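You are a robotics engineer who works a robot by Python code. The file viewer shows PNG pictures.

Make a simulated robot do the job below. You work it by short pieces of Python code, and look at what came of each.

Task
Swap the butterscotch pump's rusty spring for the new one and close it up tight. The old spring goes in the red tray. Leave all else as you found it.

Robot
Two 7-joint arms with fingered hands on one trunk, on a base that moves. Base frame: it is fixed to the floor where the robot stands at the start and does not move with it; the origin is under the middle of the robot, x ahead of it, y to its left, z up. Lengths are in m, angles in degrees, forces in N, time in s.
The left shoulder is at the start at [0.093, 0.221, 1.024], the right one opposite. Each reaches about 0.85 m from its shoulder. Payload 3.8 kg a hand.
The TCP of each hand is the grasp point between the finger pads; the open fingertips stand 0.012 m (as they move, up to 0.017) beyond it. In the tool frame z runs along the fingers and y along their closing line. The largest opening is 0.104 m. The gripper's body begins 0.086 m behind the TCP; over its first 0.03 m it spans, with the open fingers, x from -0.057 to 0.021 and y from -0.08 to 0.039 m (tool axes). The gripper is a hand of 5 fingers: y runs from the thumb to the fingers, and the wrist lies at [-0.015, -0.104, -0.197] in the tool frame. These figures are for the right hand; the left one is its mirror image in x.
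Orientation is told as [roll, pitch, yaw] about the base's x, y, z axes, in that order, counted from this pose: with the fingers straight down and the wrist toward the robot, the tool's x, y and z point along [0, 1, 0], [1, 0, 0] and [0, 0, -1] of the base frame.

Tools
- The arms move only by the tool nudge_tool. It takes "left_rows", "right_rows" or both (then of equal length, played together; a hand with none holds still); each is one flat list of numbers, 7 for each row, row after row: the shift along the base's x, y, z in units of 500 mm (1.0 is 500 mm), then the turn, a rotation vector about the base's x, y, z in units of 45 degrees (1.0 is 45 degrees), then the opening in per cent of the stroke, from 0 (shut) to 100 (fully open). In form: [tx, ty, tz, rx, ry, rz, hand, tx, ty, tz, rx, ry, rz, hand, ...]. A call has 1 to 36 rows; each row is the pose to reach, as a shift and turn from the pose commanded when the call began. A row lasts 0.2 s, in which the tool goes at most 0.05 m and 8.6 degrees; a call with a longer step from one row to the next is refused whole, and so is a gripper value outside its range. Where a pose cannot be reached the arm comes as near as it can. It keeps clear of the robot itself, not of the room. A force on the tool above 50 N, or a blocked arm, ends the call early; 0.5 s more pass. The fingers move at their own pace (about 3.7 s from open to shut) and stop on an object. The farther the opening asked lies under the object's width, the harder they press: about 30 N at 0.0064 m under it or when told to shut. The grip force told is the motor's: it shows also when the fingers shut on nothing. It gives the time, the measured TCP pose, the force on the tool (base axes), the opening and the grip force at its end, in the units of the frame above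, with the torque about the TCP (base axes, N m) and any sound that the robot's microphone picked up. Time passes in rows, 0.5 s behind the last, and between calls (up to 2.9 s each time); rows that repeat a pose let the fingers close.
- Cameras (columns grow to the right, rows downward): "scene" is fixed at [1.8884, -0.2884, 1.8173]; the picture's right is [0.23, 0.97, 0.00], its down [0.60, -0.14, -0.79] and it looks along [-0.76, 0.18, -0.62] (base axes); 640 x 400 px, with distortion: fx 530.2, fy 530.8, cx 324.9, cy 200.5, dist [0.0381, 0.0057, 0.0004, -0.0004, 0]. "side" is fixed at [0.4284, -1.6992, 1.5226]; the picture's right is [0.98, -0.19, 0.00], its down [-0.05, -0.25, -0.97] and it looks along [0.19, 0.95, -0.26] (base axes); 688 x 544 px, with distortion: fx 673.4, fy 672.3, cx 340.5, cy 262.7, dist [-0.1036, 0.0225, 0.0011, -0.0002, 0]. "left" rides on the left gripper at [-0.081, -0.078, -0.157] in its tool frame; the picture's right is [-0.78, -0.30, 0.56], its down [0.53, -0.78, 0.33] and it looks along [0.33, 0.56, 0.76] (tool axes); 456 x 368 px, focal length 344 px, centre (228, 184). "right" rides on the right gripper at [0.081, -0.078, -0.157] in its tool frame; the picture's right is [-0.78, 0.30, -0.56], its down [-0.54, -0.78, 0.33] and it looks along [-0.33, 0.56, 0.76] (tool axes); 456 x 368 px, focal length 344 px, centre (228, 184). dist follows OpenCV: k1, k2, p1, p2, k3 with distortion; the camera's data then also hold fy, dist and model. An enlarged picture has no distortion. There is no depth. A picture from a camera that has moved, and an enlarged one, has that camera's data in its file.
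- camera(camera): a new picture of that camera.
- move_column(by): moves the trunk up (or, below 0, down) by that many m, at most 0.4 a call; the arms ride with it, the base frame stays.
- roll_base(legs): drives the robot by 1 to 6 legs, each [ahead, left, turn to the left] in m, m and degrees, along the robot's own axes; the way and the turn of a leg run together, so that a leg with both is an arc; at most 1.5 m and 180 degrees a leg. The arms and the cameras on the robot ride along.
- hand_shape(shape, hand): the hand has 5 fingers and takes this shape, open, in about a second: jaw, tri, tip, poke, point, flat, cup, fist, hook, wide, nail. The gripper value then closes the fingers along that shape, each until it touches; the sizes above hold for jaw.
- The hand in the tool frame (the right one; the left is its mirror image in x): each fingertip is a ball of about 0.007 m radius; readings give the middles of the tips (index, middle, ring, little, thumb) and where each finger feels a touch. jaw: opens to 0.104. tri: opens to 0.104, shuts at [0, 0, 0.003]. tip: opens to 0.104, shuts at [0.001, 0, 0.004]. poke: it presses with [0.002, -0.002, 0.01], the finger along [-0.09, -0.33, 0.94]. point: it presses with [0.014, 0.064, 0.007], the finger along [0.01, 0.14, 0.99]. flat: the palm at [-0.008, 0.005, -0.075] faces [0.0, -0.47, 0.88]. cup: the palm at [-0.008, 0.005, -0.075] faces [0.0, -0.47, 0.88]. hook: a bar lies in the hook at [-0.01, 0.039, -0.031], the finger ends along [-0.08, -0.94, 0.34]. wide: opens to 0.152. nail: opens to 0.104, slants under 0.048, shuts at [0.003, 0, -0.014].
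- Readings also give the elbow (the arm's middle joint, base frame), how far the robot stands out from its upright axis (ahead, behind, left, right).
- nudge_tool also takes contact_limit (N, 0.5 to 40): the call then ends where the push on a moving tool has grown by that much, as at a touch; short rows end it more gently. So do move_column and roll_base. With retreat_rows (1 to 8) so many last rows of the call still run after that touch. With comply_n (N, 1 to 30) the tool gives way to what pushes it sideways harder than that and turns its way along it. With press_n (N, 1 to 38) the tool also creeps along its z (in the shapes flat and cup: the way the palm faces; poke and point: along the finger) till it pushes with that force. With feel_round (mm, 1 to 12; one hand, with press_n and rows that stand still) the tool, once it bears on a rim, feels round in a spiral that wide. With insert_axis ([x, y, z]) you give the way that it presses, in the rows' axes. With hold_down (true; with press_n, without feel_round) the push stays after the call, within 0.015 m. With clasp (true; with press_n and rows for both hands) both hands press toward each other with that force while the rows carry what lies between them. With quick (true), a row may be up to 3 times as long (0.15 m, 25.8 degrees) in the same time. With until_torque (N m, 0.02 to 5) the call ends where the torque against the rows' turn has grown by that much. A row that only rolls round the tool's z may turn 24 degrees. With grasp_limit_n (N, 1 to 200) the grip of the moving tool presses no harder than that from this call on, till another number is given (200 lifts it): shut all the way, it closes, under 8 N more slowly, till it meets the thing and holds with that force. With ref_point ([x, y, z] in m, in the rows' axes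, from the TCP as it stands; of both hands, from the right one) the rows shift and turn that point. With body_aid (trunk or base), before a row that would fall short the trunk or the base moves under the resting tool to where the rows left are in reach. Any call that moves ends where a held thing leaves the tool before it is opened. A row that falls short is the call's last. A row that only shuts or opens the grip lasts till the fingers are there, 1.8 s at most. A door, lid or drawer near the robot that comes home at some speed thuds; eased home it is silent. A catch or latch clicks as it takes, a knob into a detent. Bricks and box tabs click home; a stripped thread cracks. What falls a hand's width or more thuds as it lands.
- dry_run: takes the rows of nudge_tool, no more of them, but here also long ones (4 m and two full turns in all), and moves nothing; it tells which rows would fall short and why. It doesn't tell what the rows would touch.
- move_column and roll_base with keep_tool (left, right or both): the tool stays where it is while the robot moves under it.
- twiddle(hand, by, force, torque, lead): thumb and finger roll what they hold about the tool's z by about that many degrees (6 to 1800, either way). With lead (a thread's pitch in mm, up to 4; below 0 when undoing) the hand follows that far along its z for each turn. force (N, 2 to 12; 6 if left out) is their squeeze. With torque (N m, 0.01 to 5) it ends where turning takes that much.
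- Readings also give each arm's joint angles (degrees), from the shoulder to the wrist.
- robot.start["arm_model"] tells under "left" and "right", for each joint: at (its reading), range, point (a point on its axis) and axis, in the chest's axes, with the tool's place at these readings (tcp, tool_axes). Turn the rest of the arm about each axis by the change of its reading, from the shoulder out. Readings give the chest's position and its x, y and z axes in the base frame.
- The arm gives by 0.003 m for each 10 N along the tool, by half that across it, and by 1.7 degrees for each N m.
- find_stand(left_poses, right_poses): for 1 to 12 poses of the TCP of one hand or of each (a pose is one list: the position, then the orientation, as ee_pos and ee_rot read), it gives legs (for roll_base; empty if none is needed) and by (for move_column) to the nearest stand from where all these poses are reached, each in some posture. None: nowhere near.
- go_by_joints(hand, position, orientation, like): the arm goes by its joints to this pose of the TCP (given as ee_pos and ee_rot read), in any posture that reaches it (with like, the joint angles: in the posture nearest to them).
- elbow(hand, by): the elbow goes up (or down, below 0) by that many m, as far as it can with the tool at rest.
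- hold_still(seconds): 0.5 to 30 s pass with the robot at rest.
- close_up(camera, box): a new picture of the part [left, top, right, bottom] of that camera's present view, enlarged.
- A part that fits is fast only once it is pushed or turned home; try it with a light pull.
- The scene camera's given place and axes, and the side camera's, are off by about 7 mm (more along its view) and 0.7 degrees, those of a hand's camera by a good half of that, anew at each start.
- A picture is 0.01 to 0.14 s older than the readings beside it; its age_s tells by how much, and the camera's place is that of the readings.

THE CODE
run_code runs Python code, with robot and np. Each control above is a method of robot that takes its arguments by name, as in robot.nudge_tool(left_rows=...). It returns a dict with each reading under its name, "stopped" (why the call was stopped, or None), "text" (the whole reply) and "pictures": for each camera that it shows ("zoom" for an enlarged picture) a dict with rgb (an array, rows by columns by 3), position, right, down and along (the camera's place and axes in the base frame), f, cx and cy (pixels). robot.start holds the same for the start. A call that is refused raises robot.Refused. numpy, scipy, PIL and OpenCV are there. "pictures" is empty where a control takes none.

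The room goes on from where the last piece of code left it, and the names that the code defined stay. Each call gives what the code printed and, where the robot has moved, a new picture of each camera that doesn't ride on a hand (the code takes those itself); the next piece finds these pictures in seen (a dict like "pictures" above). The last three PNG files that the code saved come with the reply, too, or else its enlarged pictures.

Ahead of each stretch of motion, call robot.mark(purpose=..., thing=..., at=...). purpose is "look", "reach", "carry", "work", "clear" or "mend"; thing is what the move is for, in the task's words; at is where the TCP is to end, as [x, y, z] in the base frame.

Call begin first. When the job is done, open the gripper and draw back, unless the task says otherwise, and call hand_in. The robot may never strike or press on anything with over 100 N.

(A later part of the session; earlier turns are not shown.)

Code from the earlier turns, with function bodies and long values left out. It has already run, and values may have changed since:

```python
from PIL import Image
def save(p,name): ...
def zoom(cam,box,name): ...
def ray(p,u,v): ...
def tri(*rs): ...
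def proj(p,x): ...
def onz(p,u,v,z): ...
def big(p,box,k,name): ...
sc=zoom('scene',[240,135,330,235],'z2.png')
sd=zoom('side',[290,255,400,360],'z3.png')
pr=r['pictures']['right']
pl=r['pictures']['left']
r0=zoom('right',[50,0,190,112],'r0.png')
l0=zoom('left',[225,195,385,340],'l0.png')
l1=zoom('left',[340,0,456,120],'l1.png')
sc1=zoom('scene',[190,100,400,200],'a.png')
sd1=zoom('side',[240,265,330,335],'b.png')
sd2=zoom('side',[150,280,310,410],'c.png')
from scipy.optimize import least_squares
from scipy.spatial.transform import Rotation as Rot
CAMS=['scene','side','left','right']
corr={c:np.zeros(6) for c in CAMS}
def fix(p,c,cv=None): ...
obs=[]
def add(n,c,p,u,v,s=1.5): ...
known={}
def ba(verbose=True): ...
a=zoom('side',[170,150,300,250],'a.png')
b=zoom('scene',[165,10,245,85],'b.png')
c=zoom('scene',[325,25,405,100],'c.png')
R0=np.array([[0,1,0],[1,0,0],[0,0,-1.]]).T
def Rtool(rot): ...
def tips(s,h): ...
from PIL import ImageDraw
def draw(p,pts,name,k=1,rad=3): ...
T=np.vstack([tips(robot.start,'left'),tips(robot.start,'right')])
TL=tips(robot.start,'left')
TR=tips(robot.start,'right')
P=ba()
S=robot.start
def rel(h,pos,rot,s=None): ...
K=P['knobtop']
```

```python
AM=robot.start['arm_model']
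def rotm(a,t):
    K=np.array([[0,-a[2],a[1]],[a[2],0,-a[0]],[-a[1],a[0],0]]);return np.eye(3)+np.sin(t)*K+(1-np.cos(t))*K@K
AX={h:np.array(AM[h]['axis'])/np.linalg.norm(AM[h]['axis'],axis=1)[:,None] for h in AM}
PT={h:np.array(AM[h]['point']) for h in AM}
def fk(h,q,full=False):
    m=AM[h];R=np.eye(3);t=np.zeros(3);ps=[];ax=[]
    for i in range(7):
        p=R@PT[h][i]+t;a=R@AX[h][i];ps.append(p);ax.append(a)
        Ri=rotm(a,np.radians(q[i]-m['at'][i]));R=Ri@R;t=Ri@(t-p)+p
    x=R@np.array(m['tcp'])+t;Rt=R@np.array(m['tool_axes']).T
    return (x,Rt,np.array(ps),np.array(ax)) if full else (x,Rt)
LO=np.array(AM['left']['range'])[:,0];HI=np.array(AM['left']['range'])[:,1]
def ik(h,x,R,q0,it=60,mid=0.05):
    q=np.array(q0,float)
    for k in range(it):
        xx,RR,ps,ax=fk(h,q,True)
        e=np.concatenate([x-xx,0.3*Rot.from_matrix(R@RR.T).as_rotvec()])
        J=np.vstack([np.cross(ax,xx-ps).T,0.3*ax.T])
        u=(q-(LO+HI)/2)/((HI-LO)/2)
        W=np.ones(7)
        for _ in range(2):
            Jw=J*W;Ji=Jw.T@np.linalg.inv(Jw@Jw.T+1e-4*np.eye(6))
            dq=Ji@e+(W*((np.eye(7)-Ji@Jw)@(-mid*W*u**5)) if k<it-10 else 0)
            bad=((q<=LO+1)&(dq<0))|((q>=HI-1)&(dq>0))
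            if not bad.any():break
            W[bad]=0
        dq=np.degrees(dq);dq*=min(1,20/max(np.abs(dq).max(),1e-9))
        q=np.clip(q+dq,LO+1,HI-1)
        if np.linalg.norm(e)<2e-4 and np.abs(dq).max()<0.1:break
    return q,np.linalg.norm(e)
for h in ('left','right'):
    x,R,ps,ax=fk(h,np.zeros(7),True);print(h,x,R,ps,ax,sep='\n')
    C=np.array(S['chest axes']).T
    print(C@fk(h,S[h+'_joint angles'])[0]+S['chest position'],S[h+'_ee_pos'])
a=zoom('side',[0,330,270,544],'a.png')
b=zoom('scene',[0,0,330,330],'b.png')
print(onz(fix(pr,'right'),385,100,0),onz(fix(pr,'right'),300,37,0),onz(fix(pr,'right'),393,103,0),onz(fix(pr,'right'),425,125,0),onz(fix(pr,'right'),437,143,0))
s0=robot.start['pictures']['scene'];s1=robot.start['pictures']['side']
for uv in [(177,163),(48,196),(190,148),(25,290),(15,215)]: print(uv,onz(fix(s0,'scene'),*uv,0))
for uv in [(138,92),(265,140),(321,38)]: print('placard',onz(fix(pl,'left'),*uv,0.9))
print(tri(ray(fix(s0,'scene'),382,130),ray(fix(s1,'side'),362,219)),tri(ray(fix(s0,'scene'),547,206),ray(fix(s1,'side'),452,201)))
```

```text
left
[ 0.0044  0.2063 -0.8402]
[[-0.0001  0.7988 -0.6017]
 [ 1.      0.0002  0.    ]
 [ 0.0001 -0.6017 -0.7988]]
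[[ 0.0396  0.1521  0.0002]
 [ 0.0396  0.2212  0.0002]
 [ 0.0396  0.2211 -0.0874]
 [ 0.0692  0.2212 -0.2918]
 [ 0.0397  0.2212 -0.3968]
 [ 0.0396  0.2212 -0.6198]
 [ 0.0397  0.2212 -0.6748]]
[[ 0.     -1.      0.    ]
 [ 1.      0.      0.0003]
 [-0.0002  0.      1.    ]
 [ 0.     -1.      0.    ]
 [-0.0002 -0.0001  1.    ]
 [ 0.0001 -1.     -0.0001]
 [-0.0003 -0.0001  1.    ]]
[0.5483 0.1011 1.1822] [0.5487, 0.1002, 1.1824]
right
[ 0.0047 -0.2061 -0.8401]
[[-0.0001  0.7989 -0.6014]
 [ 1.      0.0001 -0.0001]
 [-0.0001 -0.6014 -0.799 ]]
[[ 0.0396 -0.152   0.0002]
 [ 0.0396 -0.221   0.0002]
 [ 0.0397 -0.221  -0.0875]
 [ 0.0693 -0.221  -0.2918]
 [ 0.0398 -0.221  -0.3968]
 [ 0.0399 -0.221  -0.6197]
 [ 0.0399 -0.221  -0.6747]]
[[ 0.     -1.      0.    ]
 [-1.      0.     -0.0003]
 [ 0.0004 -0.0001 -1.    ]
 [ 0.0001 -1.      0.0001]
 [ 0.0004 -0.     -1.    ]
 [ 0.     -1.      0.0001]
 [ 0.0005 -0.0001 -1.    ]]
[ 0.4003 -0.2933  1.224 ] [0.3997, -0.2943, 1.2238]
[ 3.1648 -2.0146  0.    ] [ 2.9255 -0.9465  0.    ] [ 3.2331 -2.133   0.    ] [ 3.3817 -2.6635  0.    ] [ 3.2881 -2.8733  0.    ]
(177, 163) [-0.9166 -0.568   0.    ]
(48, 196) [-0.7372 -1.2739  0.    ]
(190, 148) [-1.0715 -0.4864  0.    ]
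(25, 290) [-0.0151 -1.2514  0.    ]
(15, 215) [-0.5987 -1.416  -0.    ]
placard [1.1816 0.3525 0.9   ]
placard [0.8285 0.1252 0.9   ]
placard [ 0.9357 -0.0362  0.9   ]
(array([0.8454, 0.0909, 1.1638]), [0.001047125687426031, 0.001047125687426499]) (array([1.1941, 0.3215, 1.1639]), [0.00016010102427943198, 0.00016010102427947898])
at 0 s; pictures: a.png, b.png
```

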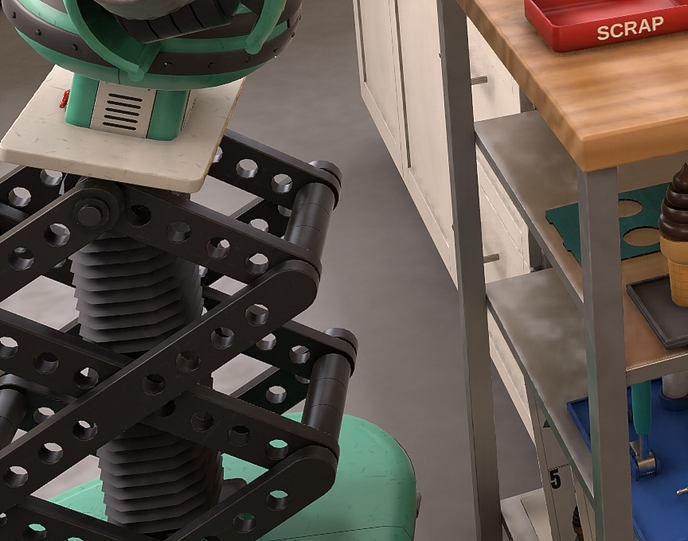

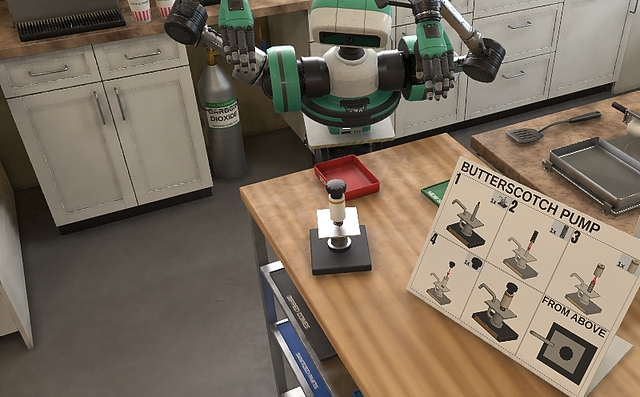

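```python
fa=fix(a,'side')
def ony(p,u,v,y):
    o,d=ray(p,u,v); return o+d*(y-o[1])/d[1]
for y in (0,0.1,0.2): print('base front',ony(fa,415,490,y),ony(fa,422,507,y))
print('base far edge',[onz(fa,320,413,z) for z in (0.25,0.3,0.35)])
print('leg',ony(fa,474,520,0.225),ony(fa,441,50,0.225))
print('scissor',ony(fa,338,460,-0.1),ony(fa,357,345,0.1))
C0=P['t--'][:2]; et=(P['t-+']-P['t--'])[:2]; et/=np.linalg.norm(et); es=np.array([et[1],-et[0]])
print(es,np.degrees(np.arctan2(es[1],es[0])))
def st(s,t): return C0+s*es+t*et
def tost(x): return np.array([(np.array(x[:2])-C0)@es,(np.array(x[:2])-C0)@et])
for n in P: print(n,tost(P[n]))
def chest(xy,hd,by,bow):
    Rz=Rot.from_euler('z',hd,degrees=True).as_matrix()
    return np.array([xy[0],xy[1],1.0359+by])+Rz@[0.187*np.sin(np.radians(bow)),0,0],Rz@Rot.from_euler('y',bow,degrees=True).as_matrix()
def ikw(h,pos,rot,ch,q0):
    q,e=ik(h,ch[1].T@(np.array(pos)-ch[0]),ch[1].T@Rtool(rot),q0)
    return q,e,ch[1]@fk(h,q,True)[2][3]+ch[0]
xy=st(-0.305,0.36);print(xy)
for by,bow in ((0.2,17),(0.2,7),(0.12,11)):
    ch=chest(xy,17,by,bow);print(by,bow)
    for n,pos,yaws in [('knob',[.77,-.15,1.078],(-45,-15,15,45,75)),('high',[.77,-.15,1.14],(0,15,40)),('new',[.62,.17,.95],(15,30,45)),('tray',[.51,-.08,.95],(15,45)),('park',[.62,-.24,.92],(0,30))]:
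        for yw in yaws:
            q,e,el=ikw('right',pos,[0,0,yw],ch,[60,25,0,60,0,-70,0]);print(n,yw,q.round(),round(e,4),el)
```

```text
base front [0.2435 0.     0.3015] [0.2499 0.     0.2774]
base front [0.2326 0.1    0.2295] [0.2393 0.1    0.204 ]
base front [0.2217 0.2    0.1575] [0.2288 0.2    0.1305]
base far edge [array([0.1033, 0.2571, 0.25  ]), array([0.1161, 0.1804, 0.3   ]), array([0.1289, 0.1037, 0.35  ])]
leg [0.292  0.225  0.0821] [0.2915 0.225  0.7597]
scissor [ 0.1767 -0.1     0.4226] [0.1791 0.1    0.4392]
[0.9648 0.263 ] 15.248197809230707
b++ [0.4567 0.1527]
b+- [0.4123 0.0335]
b-+ [0.3181 0.205 ]
b-- [0.2732 0.0861]
g++ [0.3706 0.5191]
g-+ [0.2324 0.5101]
g-- [0.2395 0.4034]
knobtop [0.3647 0.1198]
p++ [0.421  0.1457]
p+- [0.3912 0.0618]
p-+ [0.3251 0.1814]
p-- [0.2937 0.0991]
r++ [0.189  0.3112]
r-+ [0.0347 0.312 ]
r-- [0.034  0.1981]
spout [0.2473 0.1618]
stop [0.3038 0.4691]
t-+ [0.     0.6292]
t-- [0. 0.]
[ 0.0609 -0.095 ]
0.2 17
knob -45 [  70.   -6.   -1.   81.  -39. -111.   45.] 0.0 [ 0.4431 -0.1773  1.0718]
knob -15 [  65.    6.   -6.   91.  -11. -107.   28.] 0.0001 [ 0.4471 -0.2391  1.0506]
knob 15 [  64.   17.   -7.   93.   17. -101.    9.] 0.0 [ 0.4522 -0.2938  1.0535]
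knob 45 [ 67.  25.  -8.  85.  43. -96. -15.] 0.0 [ 0.4623 -0.3286  1.0758]
knob 75 [ 76.  29. -16.  68.  64. -98. -44.] 0.0 [ 0.4809 -0.3379  1.1172]
high 0 [  72.    9.   -5.   90.    0. -110.   15.] 0.0002 [ 0.4704 -0.2474  1.0852]
high 15 [  73.   18.   -8.   90.   19. -106.   10.] 0.0 [ 0.476  -0.2897  1.0924]
high 40 [  75.   25.  -10.   84.   42. -102.   -9.] 0.0 [ 0.4808 -0.3223  1.1098]
new 15 [ 60.  -9. -44.  79.  -3. -91.  46.] 0.0 [ 0.3964 -0.1528  1.0323]
new 30 [ 60.  -6. -43.  82.   6. -85.  32.] 0.0 [ 0.4014 -0.1699  1.0268]
new 45 [ 60.  -3. -41.  82.  16. -81.  17.] 0.0 [ 0.4078 -0.1821  1.0266]
tray 15 [  15.    7.  -23.  141.  -10. -102.   21.] 0.0002 [ 0.2363 -0.2976  0.9324]
tray 45 [ 18.  22. -15. 140.  24. -94.   6.] 0.0 [ 0.2754 -0.3654  0.9507]
park 0 [ 14.  16.   7. 129.   7. -92.  19.] 0.0 [ 0.2546 -0.3568  0.9443]
park 30 [ 13.  27.  12. 125.  36. -85.  -5.] 0.0 [ 0.2637 -0.4088  0.9659]
0.2 7
knob -45 [  65.   -1.   -7.   70.  -30. -109.   53.] 0.0 [ 0.4333 -0.2042  1.0993]
knob -15 [  58.    5.   -6.   83.  -12. -102.   28.] 0.0 [ 0.4269 -0.2398  1.0724]
knob 15 [ 57.  15.  -7.  84.  15. -96.   7.] 0.0 [ 0.432  -0.2879  1.0728]
knob 45 [ 61.  21.  -8.  76.  39. -93. -20.] 0.0 [ 0.4435 -0.316   1.0952]
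knob 75 [ 72.  24. -15.  56.  58. -97. -50.] 0.0 [ 0.463  -0.3188  1.1426]
high 0 [  66.    8.   -5.   82.   -1. -105.   15.] 0.0 [ 0.4471 -0.2484  1.1055]
high 15 [  66.   15.   -8.   82.   16. -102.    7.] 0.0 [ 0.4523 -0.2824  1.1105]
high 40 [ 69.  21.  -9.  75.  37. -99. -13.] 0.0 [ 0.4587 -0.3088  1.1276]
new 15 [ 55. -10. -44.  70.  -0. -85.  46.] 0.0 [ 0.3791 -0.1535  1.0571]
new 30 [ 54.  -7. -42.  73.   8. -80.  31.] 0.0 [ 0.3834 -0.1698  1.0504]
new 45 [ 54.  -5. -40.  73.  18. -76.  15.] 0.0 [ 0.3891 -0.1806  1.05  ]
tray 15 [   9.    6.  -21.  135.   -9. -100.   21.] 0.0001 [ 0.2258 -0.2968  0.9408]
tray 45 [ 12.  20. -15. 133.  24. -93.   4.] 0.0 [ 0.2624 -0.3605  0.9576]
park 0 [ 10.  13.   6. 123.   4. -90.  15.] 0.0 [ 0.2457 -0.3397  0.9488]
park 30 [  9.  25.   9. 118.  34. -84.  -7.] 0.0 [ 0.2584 -0.4015  0.9707]
0.12 11
knob -45 [  77.   -9.    4.   70.  -46. -112.   41.] 0.0 [ 0.4474 -0.16    1.06  ]
knob -15 [  72.    6.   -7.   82.  -11. -111.   26.] 0.0 [ 0.4617 -0.2311  1.034 ]
knob 15 [  71.   16.   -8.   84.   18. -105.    8.] 0.0 [ 0.4675 -0.283   1.0349]
knob 45 [  75.   23.  -11.   75.   43. -101.  -16.] 0.0 [ 0.474  -0.3157  1.0571]
knob 75 [  85.   25.  -18.   56.   62. -103.  -45.] 0.0 [ 0.4847 -0.3185  1.1023]
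high 0 [  81.    8.   -5.   78.   -0. -112.   14.] 0.0002 [ 0.4779 -0.239   1.0771]
high 15 [  82.   16.  -10.   78.   18. -109.    7.] 0.0 [ 0.4826 -0.2754  1.0821]
high 40 [  85.   22.  -12.   71.   40. -105.  -11.] 0.0 [ 0.4855 -0.3037  1.0988]
new 15 [ 66. -10. -43.  76.   4. -96.  46.] 0.0 [ 0.4091 -0.1442  1.0022]
new 30 [ 65.  -7. -42.  79.  12. -91.  32.] 0.0 [ 0.4153 -0.1612  0.9962]
new 45 [ 65.  -4. -40.  79.  22. -87.  18.] 0.0 [ 0.4215 -0.1735  0.9957]
tray 15 [  54.   44.  -45.  140.   35. -107.   65.] 0.0 [ 0.4123 -0.4148  0.9978]
tray 45 [  31.   28.  -18.  138.   37. -104.   17.] 0.0 [ 0.3467 -0.3715  0.9116]
park 0 [  22.   21.    5.  129.   11. -105.   20.] 0.0 [ 0.3057 -0.3619  0.8872]
park 30 [ 19.  33.  10. 125.  42. -95.   1.] 0.0 [ 0.3063 -0.4241  0.9147]
at 0 s; pictures: none, as the robot has not moved
```

```python
def show(r,h='right'):
    global S
    if h+'_ee_pos' in r: S=r
    print('\n'.join(l for l in r['text'].split('\n') if not l.startswith('left' if h=='right' else 'right')))
robot.mark(purpose='reach',thing='knob of the butterscotch pump',at=[0.770,-0.151,1.076])
r=robot.move_column(by=0.21);print(r['text']);S=r
xy=st(-0.315,0.37)-np.array(S['robot x, y, heading'][:2]);th=np.radians(7.5)
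leg=[float(np.cos(th)*xy[0]+np.sin(th)*xy[1]),float(-np.sin(th)*xy[0]+np.cos(th)*xy[1]),15.0];print(leg)
```

```text
time: 3.1
left_ee_pos: [0.5494, 0.0994, 1.3898]
left_ee_rot: [-0.1, 0.2, -0.1]
left_contact_force: [-0.6, 0.1, 0.2]
left_wrist_torque: [-0.01, 0.03, 0.0]
left_grip_width: 0.1038
left_finger_force: 0.0
left_shape: jaw
left_fingertips: [[-0.006, 0.0578, 0.0031], [0.0116, 0.0595, 0.004], [0.0274, 0.0597, -0.0006], [0.0436, 0.0567, -0.0193], [-0.0001, -0.0585, 0.002]]
left_joint angles: [103.7, 13.2, -41.1, 68.1, 47.0, -114.4, 34.0]
left_elbow: [0.3009, 0.2661, 1.3365]
right_ee_pos: [0.4011, -0.2932, 1.4324]
right_ee_rot: [0.0, 0.3, -0.1]
right_contact_force: [-0.3, 0.5, -0.4]
right_wrist_torque: [0.0, 0.03, 0.0]
right_grip_width: 0.1037
right_finger_force: 0.0
right_shape: jaw
right_fingertips: [[0.0066, 0.0582, 0.0025], [-0.0108, 0.0589, 0.0042], [-0.0279, 0.0586, 0.0005], [-0.0433, 0.0571, -0.019], [-0.0004, -0.059, 0.0028]]
right_joint angles: [5.7, 132.6, 34.8, 92.5, -55.7, 82.5, -155.0]
right_elbow: [0.0349, -0.4228, 1.468]
trunk travel left (down, up): [-0.329, 0.128]
robot x, y, heading: [0.001, -0.0006, -0.0]
stands out: [0.626, 0.316, 0.346, 0.503]
chest position: [-0.0165, -0.0001, 1.2575]
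chest axes: [[0.999, 0.0, -0.0448], [0.0, 1.0, 0.0002], [0.0448, -0.0002, 0.999]]
[0.03579809340169715, -0.09282662867713848, 15.0]
at 3 s; pictures: scene, side
```

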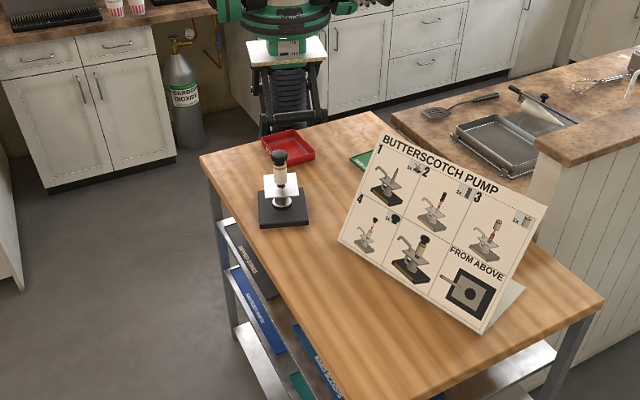

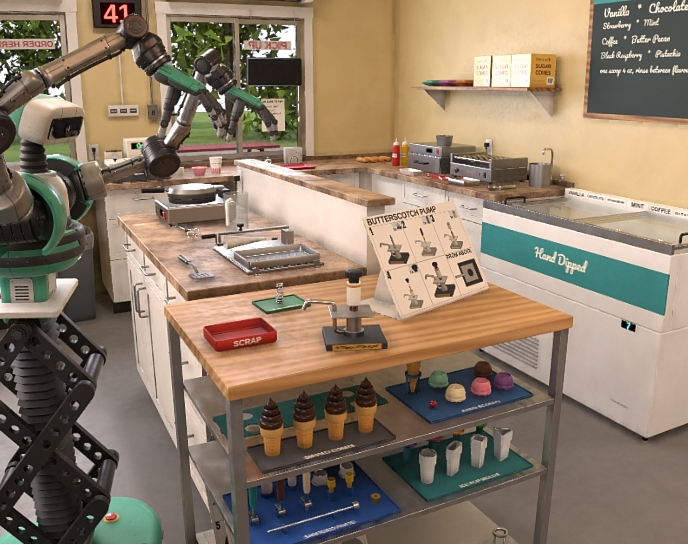

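```python
def chest2(xy,hd):
    Rz=Rot.from_euler('z',hd,degrees=True).as_matrix()
    return np.array([xy[0],xy[1],0])+Rz@(np.array(S['chest position'])-[0.001,0,0]),Rz@np.array(S['chest axes']).T
xy=st(-0.295,0.385);print(xy);ch=chest2(xy,15.2)
poses=[]
for n,pos,yaws in [('knob',[.77,-.15,1.078],(-45,-15,15,45,65)),('high',[.77,-.15,1.14],(0,15,40)),('new',[.62,.17,.95],(15,30,45)),('tray',[.51,-.08,.95],(15,45)),('park',[*st(.18,.08),.92],(0,30))]:
    for yw in yaws:
        q,e,el=ikw('right',pos,[0,0,yw],ch,[60,25,0,60,0,-70,0])
        pp=Rot.from_euler('z',-15.2,degrees=True).apply(np.array(pos)-[xy[0],xy[1],0])
        t=robot.find_stand(right_poses=[[float(v) for v in [*pp,0,0,yw-15.2]]])['text'].replace('\n',' ')
        print(n,yw,q.round(),round(e,4),tost(el),round(el[2],3),t)
pr2=robot.camera(camera='right')['pictures']['right'];save(pr2,'r.png')
pl2=robot.camera(camera='left')['pictures']['left'];save(pl2,'l.png')
a=zoom('side',[0,440,230,544],'a.png')
```

```text
[ 0.064  -0.0682]
knob -45 [  65.   -1.   -6.   56.  -28. -100.   55.] 0.0 [-0.0012  0.1722] 1.146 legs: [[0.075, 0.0, 0.0]] by: 0.0
knob -15 [ 57.   5.  -6.  71. -11. -93.  28.] 0.0 [-0.0183  0.1412] 1.112 legs: [[0.075, 0.0, 0.0]] by: 0.0
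knob 15 [ 56.  10.  -3.  72.  10. -88.  -0.] 0.0001 [-0.0238  0.1145] 1.109 legs: [[0.075, 0.0, 0.0]] by: 0.0
knob 45 [ 62.  18.  -8.  61.  37. -87. -28.] 0.0 [-0.0176  0.0786] 1.139 legs: [[0.075, 0.0, 0.0]] by: 0.0
knob 65 [ 71.  18. -10.  44.  48. -89. -51.] 0.0 [-0.0032  0.077 ] 1.18 legs: [[0.075, -0.075, 0.0]] by: -0.1
high 0 [ 64.   8.  -5.  71.  -0. -96.  13.] 0.0 [-0.005   0.1274] 1.142 legs: [[0.075, 0.0, 0.0]] by: 0.0
high 15 [ 64.  13.  -7.  70.  15. -93.   2.] 0.0 [-0.0081  0.1007] 1.147 legs: [[0.075, 0.0, 0.0]] by: 0.0
high 40 [ 68.  17.  -8.  61.  34. -92. -21.] 0.0 [-0.0056  0.081 ] 1.168 legs: [[0.075, 0.0, 0.0]] by: 0.0
new 15 [ 52. -11. -43.  61.   1. -78.  44.] 0.0 [-0.0425  0.2384] 1.09 legs: [[0.075, 0.0, 0.0]] by: -0.1
new 30 [ 51.  -8. -41.  64.   9. -73.  27.] 0.0 [-0.0428  0.2227] 1.084 legs: [[0.075, 0.0, 0.0]] by: 0.0
new 45 [ 52.  -6. -39.  63.  20. -69.   9.] 0.0 [-0.0398  0.2127] 1.085 legs: [[0.075, 0.0, 0.0]] by: 0.0
tray 15 [  6.   7. -18. 127.  -4. -94.  19.] 0.0 [-0.227   0.1365] 0.967 legs: [] by: 0.0
tray 45 [  9.  19. -14. 125.  26. -88.  -3.] 0.0 [-0.2116  0.0757] 0.983 legs: [] by: 0.0
park 0 [  7.  13.   6. 116.   5. -85.  14.] 0.0 [-0.2214  0.0973] 0.975 legs: [] by: 0.0
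park 30 [  7.  24.   8. 111.  34. -80. -12.] 0.0 [-0.2224  0.0417] 0.994 legs: [] by: 0.0
at 3 s; pictures: scene, side, r.png, l.png, a.png
```

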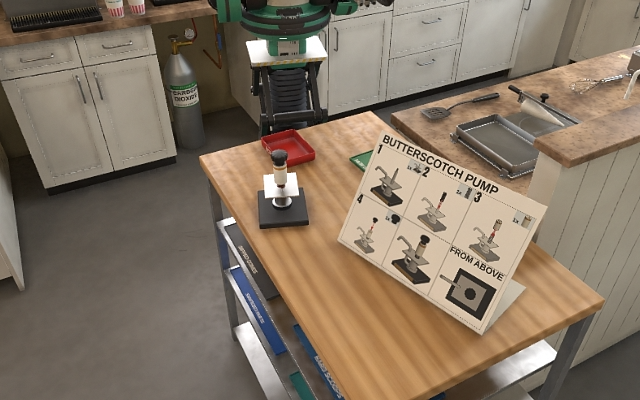

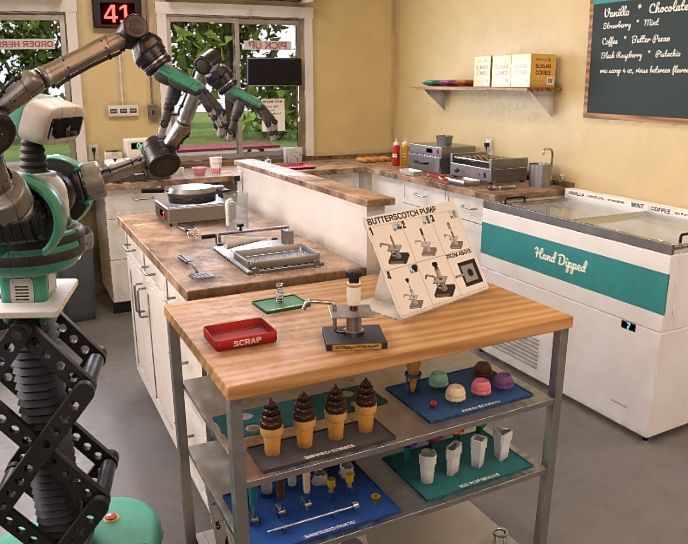

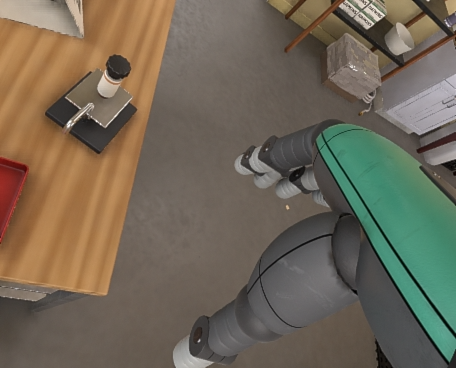

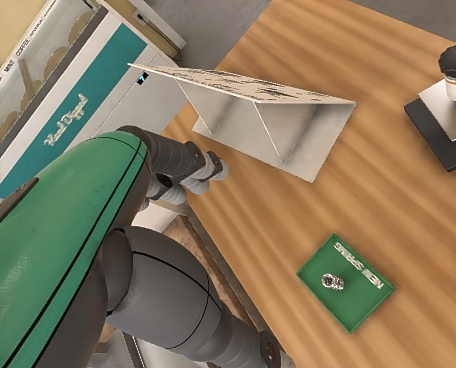

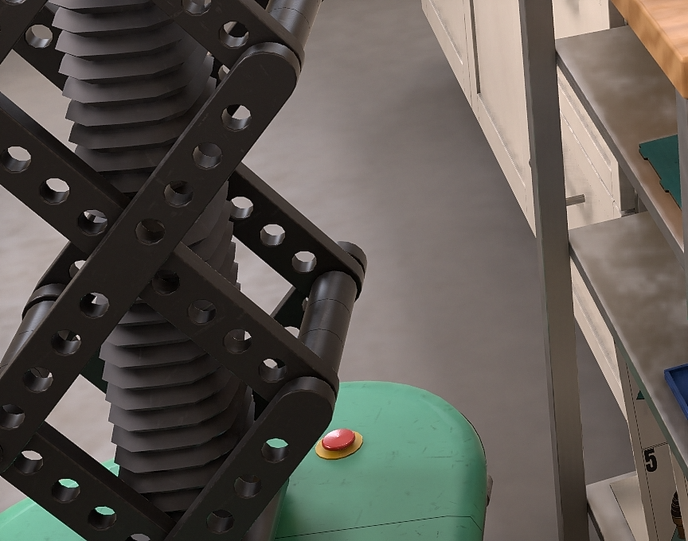

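```python
for n,pos,yaws in [('knob',[.77,-.15,1.078],(-45,-15,15,45,65)),('high',[.77,-.15,1.14],(15,40)),('low',[.77,-.15,1.01],(15,)),('new',[.62,.17,.95],(15,40))]:
    for yw in yaws:
        pp=Rot.from_euler('z',-15.2,degrees=True).apply(np.array(pos)-[xy[0],xy[1],0])
        t=robot.dry_run(left_rows=rel('left',pp*[1,-1,1],[0,0,-(yw-15.2)])+[100])['text'].split('\n')[0]
        t2=robot.dry_run(right_rows=rel('right',pp,[0,0,(yw-15.2)])+[100])['text'].split('\n')[0]
        print(n,yw,pp,t,'\n    ',t2)
r1=zoom('right',[35,45,155,160],'r1.png')
l2=zoom('left',[290,225,405,340],'l2.png')
```

```text
knob -45 [ 0.6599 -0.264   1.078 ] every row is in reach 
     right hand would fall short: row 1 (row 1: joint 1, 2 at its end (1 is at the shoulder); short by 0.05 m and 7.0 degrees; another posture of the arm reaches the last pose; with body_aid the robot looks for a place from which the rows are in reach)
knob -15 [ 0.6599 -0.264   1.078 ] every row is in reach 
     every row is in reach
knob 15 [ 0.6599 -0.264   1.078 ] every row is in reach 
     every row is in reach
knob 45 [ 0.6599 -0.264   1.078 ] every row is in reach 
     right hand would fall short: row 1 (row 1: joint 1, 7 at its end (1 is at the shoulder); short by 0.121 m and 9.0 degrees; another posture of the arm reaches the last pose; with body_aid the robot looks for a place from which the rows are in reach)
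knob 65 [ 0.6599 -0.264   1.078 ] every row is in reach 
     right hand would fall short: row 1 (row 1: joint 1, 7 at its end (1 is at the shoulder); short by 0.226 m and 26.0 degrees; another posture of the arm reaches the last pose; with body_aid the robot looks for a place from which the rows are in reach)
high 15 [ 0.6599 -0.264   1.14  ] every row is in reach 
     every row is in reach
high 40 [ 0.6599 -0.264   1.14  ] every row is in reach 
     right hand would fall short: row 1 (row 1: joint 1, 7 at its end (1 is at the shoulder); short by 0.081 m and 5.0 degrees; another posture of the arm reaches the last pose; with body_aid the robot looks for a place from which the rows are in reach)
low 15 [ 0.6599 -0.264   1.01  ] every row is in reach 
     every row is in reach
new 15 [0.599  0.0841 0.95  ] every row is in reach 
     right hand would fall short: row 1 (row 1: joint 1, 2 at its end (1 is at the shoulder); short by 0.23 m and 0.0 degrees; another posture of the arm reaches the last pose; with body_aid the robot looks for a place from which the rows are in reach)
new 40 [0.599  0.0841 0.95  ] every row is in reach 
     right hand would fall short: row 1 (row 1: joint 1, 2 at its end (1 is at the shoulder); short by 0.2 m and 8.0 degrees; another posture of the arm reaches the last pose; with body_aid the robot looks for a place from which the rows are in reach)
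at 3 s; pictures: scene, side, r1.png, l2.png
```

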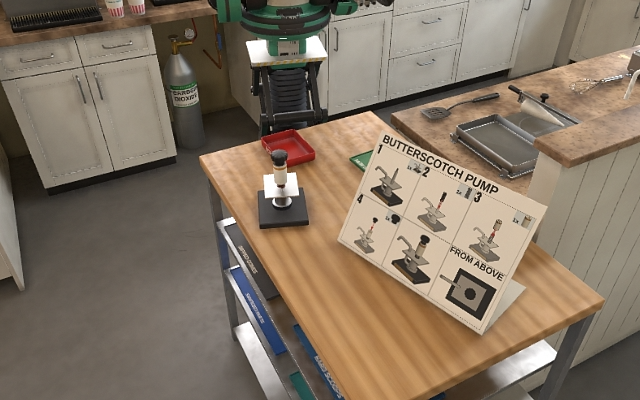

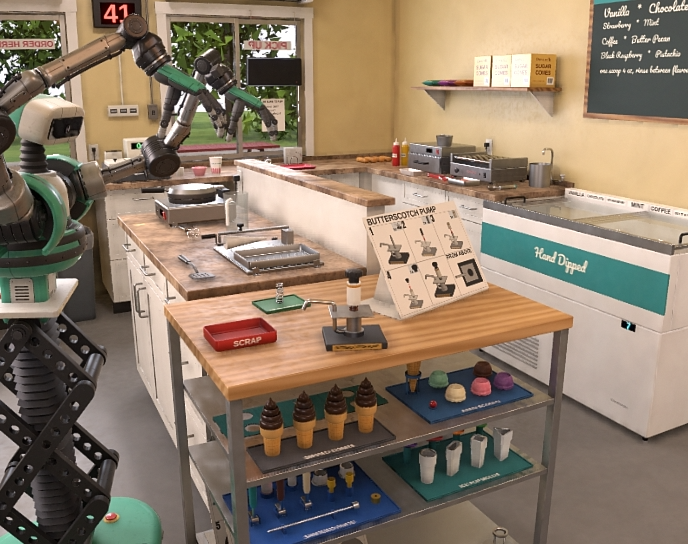

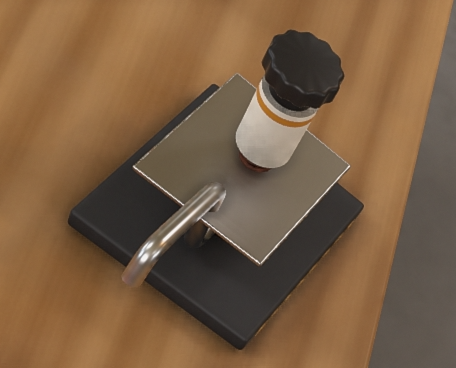

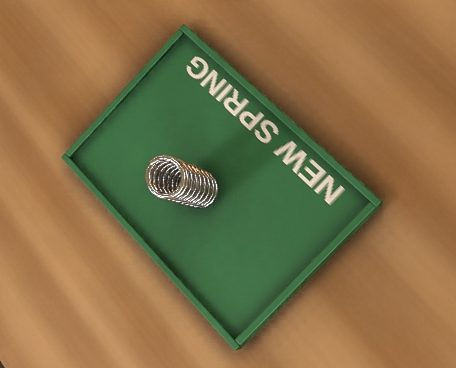

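```python
add('p-+','right',r1,133,167);add('p--','right',r1,261,263);add('p+-','right',r1,350,166);add('p++','right',r1,236,73);add('knobtop','right',r1,305,62,2)
add('g--','left',l2,381,201);add('g++','left',l2,63,156);add('g-+','left',l2,237,349);add('stop','left',l2,164,176,2)
add('t--','right',pr2,107,294)
P=ba(False);print(P['knobtop'],P['stop'],P['t--'])
d=xy-np.array(S['robot x, y, heading'][:2]);th=np.radians(7.6)
leg=[float(np.cos(th)*d[0]+np.sin(th)*d[1]),float(-np.sin(th)*d[0]+np.cos(th)*d[1]),15.2];print(leg)
robot.mark(purpose='reach',thing='knob of the butterscotch pump',at=[0.770,-0.151,1.08])
r=robot.roll_base(legs=[leg]);print(r['text']);S=r
if not r['stopped']:
    r=robot.hand_shape(shape='tip',hand='right');show(r)
```

```text
[ 0.7695 -0.1507  1.0849] [0.6199 0.1723 0.9631] [ 0.4495 -0.3614  0.8998]
[0.053461752148154094, -0.07536060442559336, 15.2]
time: 5.1
left_ee_pos: [0.5644, 0.1739, 1.3921]
left_ee_rot: [0.0, 0.3, 15.2]
left_contact_force: [0.4, 1.0, 0.4]
left_wrist_torque: [0.02, -0.01, -0.02]
left_grip_width: 0.1038
left_finger_force: 0.1
left_shape: jaw
left_fingertips: [[-0.006, 0.0578, 0.0031], [0.0116, 0.0595, 0.004], [0.0274, 0.0597, -0.0006], [0.0436, 0.0567, -0.0193], [-0.0001, -0.0585, 0.002]]
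left_joint angles: [103.9, 13.1, -41.1, 67.9, 47.1, -114.5, 33.9]
left_elbow: [0.2849, 0.2748, 1.3354]
right_ee_pos: [0.526, -0.2445, 1.4347]
right_ee_rot: [0.0, 0.2, 15.3]
right_contact_force: [0.1, 0.1, 0.0]
right_wrist_torque: [0.01, 0.0, 0.01]
right_grip_width: 0.1037
right_finger_force: 0.0
right_shape: jaw
right_fingertips: [[0.0066, 0.0582, 0.0025], [-0.0108, 0.0589, 0.0042], [-0.0279, 0.0586, 0.0005], [-0.0433, 0.0571, -0.019], [-0.0004, -0.059, 0.0028]]
right_joint angles: [5.7, 132.7, 34.8, 92.4, -55.7, 82.6, -155.1]
right_elbow: [0.206, -0.4656, 1.4674]
trunk travel left (down, up): [-0.329, 0.127]
robot x, y, heading: [0.0646, -0.0653, 15.4]
stands out: [0.625, 0.374, 0.347, 0.503]
chest position: [0.0458, -0.0719, 1.2586]
chest axes: [[0.9638, 0.263, -0.0444], [-0.2633, 0.9647, -0.0002], [0.0427, 0.0118, 0.999]]
time: 6.0
right_ee_pos: [0.5256, -0.2447, 1.4349]
right_ee_rot: [0.0, 0.1, 15.3]
right_contact_force: [0.0, 0.5, 0.4]
right_wrist_torque: [0.0, 0.03, -0.02]
right_grip_width: 0.0978
right_finger_force: 0.1
right_shape: tip
right_fingertips: [[0.0001, 0.0583, 0.0019], [-0.0088, -0.003, -0.043], [-0.0248, -0.0073, -0.0498], [-0.0365, -0.0091, -0.0557], [-0.0004, -0.059, 0.0028]]
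right_joint angles: [5.7, 132.7, 34.8, 92.4, -55.7, 82.6, -155.1]
right_elbow: [0.206, -0.4656, 1.4674]
trunk travel left (down, up): [-0.329, 0.127]
robot x, y, heading: [0.0644, -0.0651, 15.4]
stands out: [0.625, 0.374, 0.346, 0.503]
chest position: [0.0456, -0.072, 1.2586]
chest axes: [[0.9638, 0.2629, -0.0443], [-0.2632, 0.9647, 0.0001], [0.0427, 0.0116, 0.999]]
at 6 s; pictures: scene, side
```

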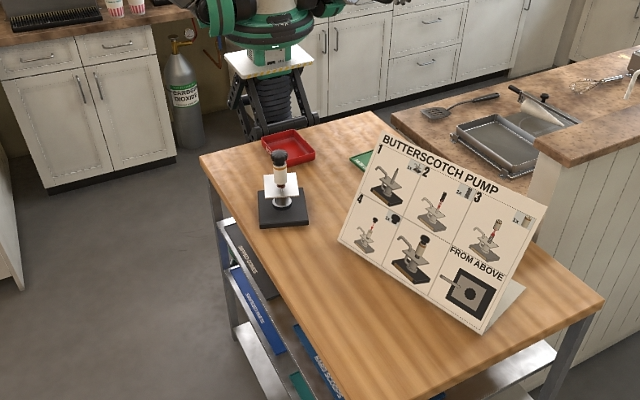

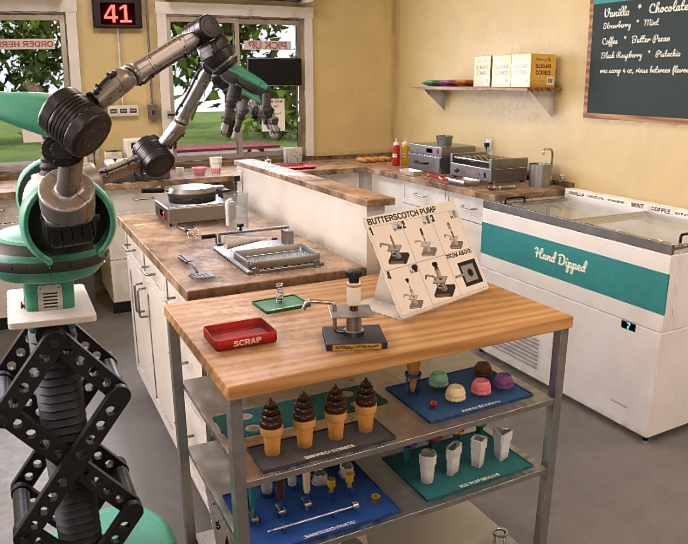

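```python
def chnow(): return np.array(S['chest position']),np.array(S['chest axes']).T
ch=chnow();K=P['knobtop']
pr3=robot.camera(camera='right')['pictures']['right'];save(pr3,'r.png')
q0=np.array(S['right_joint angles'])
q1,e,el=ikw('right',[K[0]-0.01,K[1]-0.003,1.16],[0,0,0],ch,[60,25,0,60,0,-70,0]);print(q1,e)
for t in np.linspace(0,1,15):
    x,R,ps,ax=fk('right',q0+t*(q1-q0),True)
    print(round(t,2),ch[1]@x+ch[0],(ch[1]@R)[:,2],ch[1]@ps[3]+ch[0],ch[1]@ps[5]+ch[0])
```

```text
[ 64.5273   8.1028  -4.4753  73.1694   0.127  -98.8934  12.8044] 8.29051294088757e-06
0.0 [ 0.5256 -0.2456  1.4343] [-0.0028 -0.0019 -1.    ] [ 0.2076 -0.4675  1.4685] [ 0.4293 -0.2871  1.6319]
0.07 [ 0.552  -0.2431  1.4764] [ 0.1008  0.458  -0.8832] [ 0.2058 -0.4999  1.4342] [ 0.4324 -0.3581  1.6265]
0.14 [ 0.5731 -0.2606  1.5334] [ 0.1804  0.8145 -0.5514] [ 0.2082 -0.525   1.3954] [ 0.4377 -0.4223  1.6079]
0.21 [ 0.5891 -0.3045  1.5915] [ 0.2174  0.9727 -0.0812] [ 0.2151 -0.542   1.3538] [ 0.4469 -0.4766  1.5783]
0.29 [ 0.6027 -0.3737  1.635 ] [0.2117 0.8876 0.409 ] [ 0.2267 -0.5505  1.3112] [ 0.461  -0.5185  1.5403]
0.36 [ 0.6182 -0.4591  1.6505] [0.1826 0.5804 0.7936] [ 0.2427 -0.5502  1.2695] [ 0.4804 -0.5461  1.4973]
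0.43 [ 0.6401 -0.5452  1.6305] [0.1599 0.1328 0.9782] [ 0.2626 -0.541   1.2306] [ 0.505  -0.558   1.4527]
0.5 [ 0.671  -0.6145  1.5759] [ 0.1689 -0.3378  0.9259] [ 0.2854 -0.5235  1.196 ] [ 0.5337 -0.5538  1.41  ]
0.57 [ 0.7102 -0.6514  1.4951] [ 0.2176 -0.7151  0.6642] [ 0.31   -0.4981  1.1672] [ 0.5648 -0.5336  1.3726]
0.64 [ 0.7532 -0.6462  1.4019] [ 0.2906 -0.918   0.2698] [ 0.3349 -0.4657  1.1453] [ 0.5959 -0.4984  1.3431]
0.71 [ 0.7923 -0.597   1.3114] [ 0.3547 -0.9212 -0.16  ] [ 0.3586 -0.4274  1.1308] [ 0.6245 -0.4496  1.3237]
0.79 [ 0.8186 -0.5098  1.2365] [ 0.3722 -0.7564 -0.538 ] [ 0.3796 -0.3844  1.1242] [ 0.6474 -0.3894  1.3156]
0.86 [ 0.8244 -0.3968  1.1856] [ 0.3172 -0.4946 -0.8092] [ 0.3964 -0.3381  1.1251] [ 0.6619 -0.3205  1.319 ]
0.93 [ 0.805  -0.2731  1.1609] [ 0.1865 -0.2193 -0.9577] [ 0.4076 -0.2899  1.1332] [ 0.6652 -0.2459  1.3334]
1.0 [ 0.7595 -0.1537  1.16  ] [ 0.0001  0.     -1.    ] [ 0.4121 -0.2413  1.1473] [ 0.6551 -0.1686  1.3572]
at 8 s; pictures: r.png
```

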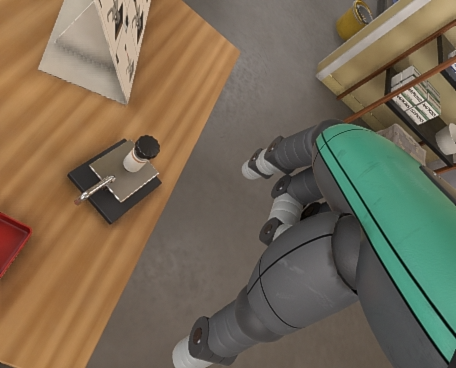

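```python
r2=zoom('right',[60,120,175,230],'r2.png')
tgt=[0.72,-0.18,1.20]
q1,e,el=ikw('right',tgt,[0,0,0],ch,[60,25,0,60,0,-70,0]);print(q1,e)
robot.mark(purpose='reach',thing='knob of the butterscotch pump',at=[0.770,-0.151,1.08])
try:
    r=robot.go_by_joints(hand='right',position=tgt,orientation=[0,0,0],like=[float(v) for v in q1]);show(r)
except robot.Refused as ex: print('refused',ex)
```

```text
[  63.8421   10.6923   -3.0053   84.1564    1.9483 -109.0655   11.1077] 1.2397536299173233e-05
time: 15.0
right_ee_pos: [0.7207, -0.1798, 1.1987]
right_ee_rot: [-0.1, 0.1, 0.2]
right_contact_force: [-0.2, 0.1, -0.2]
right_wrist_torque: [0.02, 0.0, -0.02]
right_grip_width: 0.0978
right_finger_force: 0.1
right_shape: tip
right_fingertips: [[0.0001, 0.0583, 0.0019], [-0.0096, -0.0031, -0.0467], [-0.0242, -0.007, -0.0547], [-0.0368, -0.0086, -0.0616], [0.0, -0.0604, 0.0019]]
right_joint angles: [81.7, 43.3, -49.5, 84.3, 49.7, -95.0, 40.6]
right_elbow: [0.4094, -0.3916, 1.232]
trunk travel left (down, up): [-0.329, 0.127]
robot x, y, heading: [0.0644, -0.0652, 15.4]
stands out: [0.672, 0.374, 0.346, 0.484]
chest position: [0.0463, -0.07, 1.2569]
chest axes: [[0.9637, 0.2629, -0.0453], [-0.2632, 0.9647, 0.0001], [0.0437, 0.0119, 0.999]]
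at 15 s; pictures: scene, side, r2.png
```

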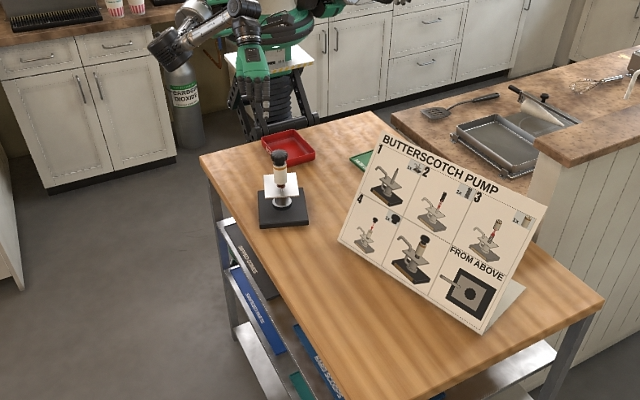

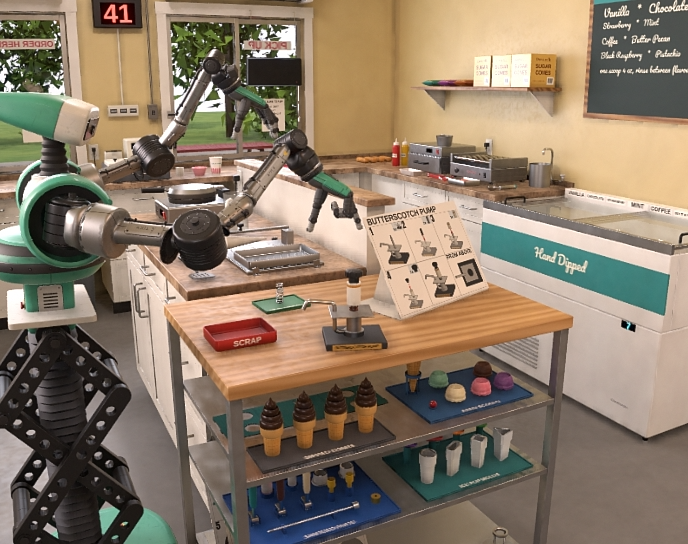

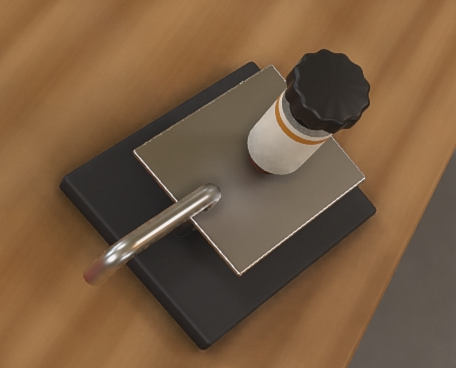

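```python
add('p-+','right',r2,134,151);add('p--','right',r2,239,274);add('p+-','right',r2,367,178);add('p++','right',r2,273,65);add('knobtop','right',r2,330,86,2)
P=ba(False);K=P['knobtop'];print(K)
def zat(cam,x,half,name):
    p=fix(robot.start['pictures'][cam],cam) if cam in('scene','side') else fix(robot.camera(camera=cam)['pictures'][cam],cam)
    u,v=proj(p,x);H,W=p['rgb'].shape[:2];hw=half*W/H
    u=min(max(u,hw),W-hw);v=min(max(v,half),H-half)
    return zoom(cam,[int(round(u-hw)),int(round(v-half)),int(round(u+hw)),int(round(v+half))],name)
T=tips(S,'right')
r3=zat('right',K-[0,0,0.06],90,'r3.png')
a=zat('side',S['right_ee_pos'],45,'a.png');b=zat('scene',S['right_ee_pos'],33,'b.png')
draw(fix(a,'side'),T,'a.png');draw(fix(b,'scene'),T,'b.png');draw(fix(r3,'right'),[P[n] for n in ('knobtop','p--','p-+','p+-','p++')],'r3.png',2)
for i in (0,4): print(proj(fix(a,'side'),T[i]),proj(fix(b,'scene'),T[i]))
```

```text
[ 0.7693 -0.1506  1.0848]
[490.7098 268.9931] [340.0281 269.2304]
[192.532  280.9516] [300.453  133.0822]
at 18 s; pictures: a.png, b.png, r3.png
```

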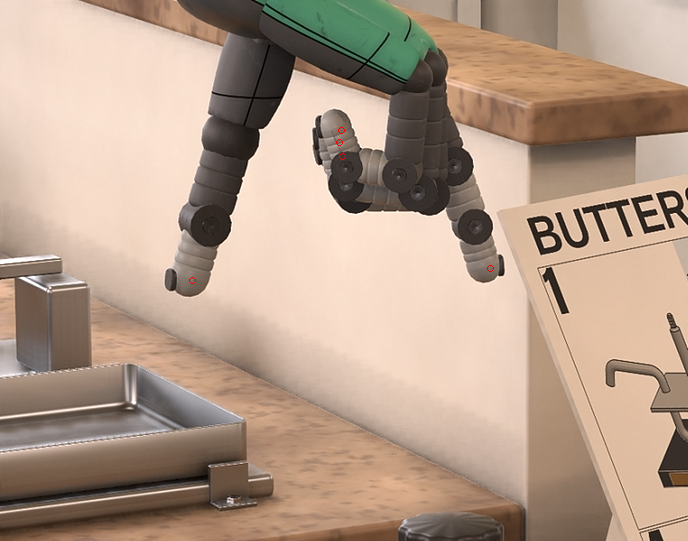

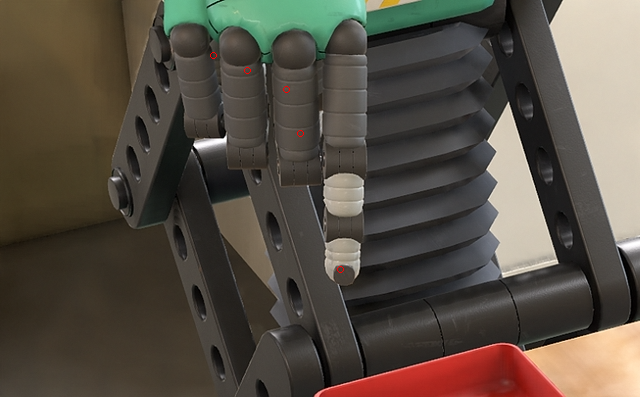

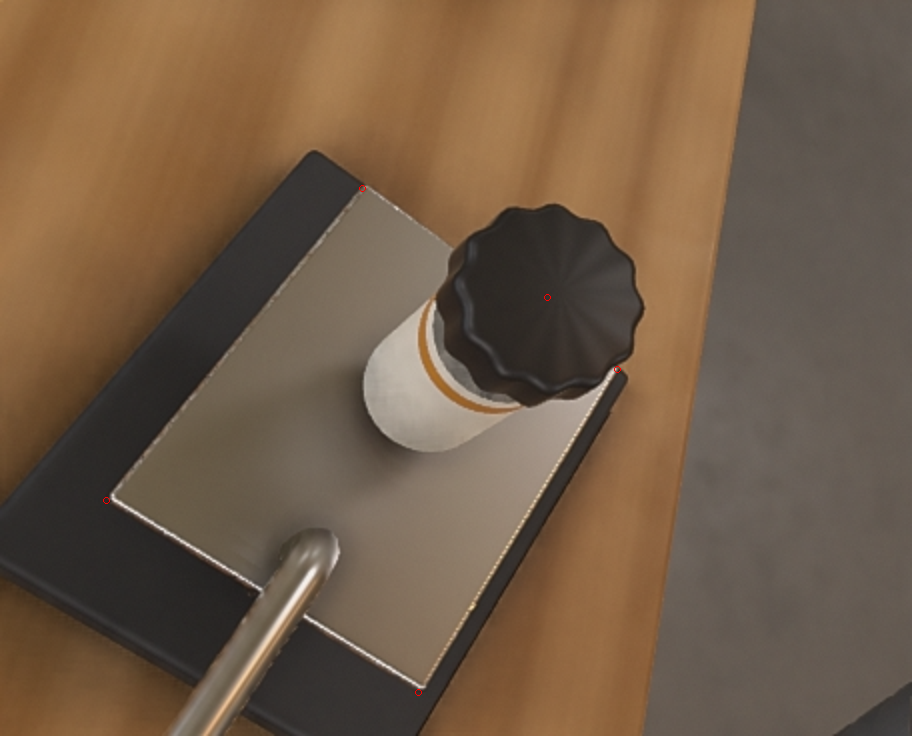

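```python
known.update({'Rin1':T[0],'Rth1':T[4]})
add('Rin1','side',a,485,266,2);add('Rth1','side',a,190,279,2);add('Rin1','scene',b,341,265,2)
add('knobtop','right',r3,276.5,148.5,1);add('p-+','right',r3,55.5,248.5,1);add('p--','right',r3,211.5,344,1);add('p++','right',r3,183,93,1)
P=ba();K=P['knobtop']
a=zat('side',K-[0,0,0.05],45,'a.png');big(a,(230,110,460,400),3,'a.png')
fa=fix(a,'side')
for z in (0.98,0.99,1.0,1.04,1.05,1.06,1.07,1.08,1.085):
    print(z,(proj(fa,[K[0],K[1],z])-[230,110])*3)
print('mm/px',1000*((K-fa['position'])@fa['along'])/fa['f']/3)
ref_side=zoom('side',[290,255,400,360],'/tmp/x.png');ref_scene=zoom('scene',[240,135,330,235],'/tmp/x.png');ref_a=a
pr4=robot.camera(camera='right')['pictures']['right'];draw(fix(pr4,'right'),T,'r.png',2)
```

```text
scene [-0.003   0.0059 -0.0078  0.001  -0.006  -0.0099]
side [ 0.0012 -0.0009 -0.0019  0.0005  0.0015  0.002 ]
left [-0.0043 -0.003   0.0034 -0.0027 -0.0027  0.005 ]
right [-0.0016  0.0023 -0.0033  0.0001 -0.0018  0.0031]
b++ [ 0.8507 -0.0951  0.9167] [0.0013 0.0013 0.0013]
b+- [ 0.8393 -0.2219  0.9161] [0.0013 0.0014 0.0013]
b-+ [ 0.7031 -0.0809  0.9165] [0.0012 0.0011 0.0013]
b-- [ 0.691  -0.2074  0.9156] [0.0013 0.0014 0.0013]
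g++ [0.6715 0.2381 0.9086] [0.0014 0.0022 0.0019]
g-+ [0.5396 0.1933 0.9079] [0.0013 0.002  0.0019]
g-- [0.5747 0.0909 0.9086] [0.0011 0.0014 0.0014]
knobtop [ 0.7697 -0.1515  1.0838] [0.0008 0.0008 0.0008]
p++ [ 0.8187 -0.1116  0.9798] [0.0008 0.0008 0.0009]
p+- [ 0.8115 -0.2001  0.9789] [0.0009 0.0009 0.001 ]
p-+ [ 0.7162 -0.102   0.9793] [0.0008 0.0008 0.0008]
p-- [ 0.7077 -0.1898  0.9792] [0.0008 0.0008 0.0009]
r++ [ 0.5504 -0.012   0.928 ] [0.0025 0.0032 0.0026]
r-+ [ 0.401  -0.0517  0.9283] [0.0025 0.0034 0.0026]
r-- [ 0.4302 -0.162   0.9298] [0.0024 0.0032 0.0024]
spout [ 0.6462 -0.141   0.9871] [0.0012 0.0014 0.0012]
stop [0.6207 0.1727 0.9624] [0.0012 0.0019 0.0017]
t-+ [0.2839 0.2461 0.8975] [0.0025 0.0031 0.0024]
t-- [ 0.4494 -0.362   0.8989] [0.0014 0.0015 0.0016]
res knobtop side [-2.3251  0.8556]
0.98 [345.5005 850.451 ]
0.99 [345.7402 781.7138]
1.0 [345.9806 712.7652]
1.04 [346.9498 434.8365]
1.05 [347.194  364.8159]
1.06 [347.4389 294.5778]
1.07 [347.6846 224.1213]
1.08 [347.9311 153.4454]
1.085 [348.0546 118.0249]
mm/px 0.135968271332659
at 21 s; pictures: a.png, x.png, r.png
```

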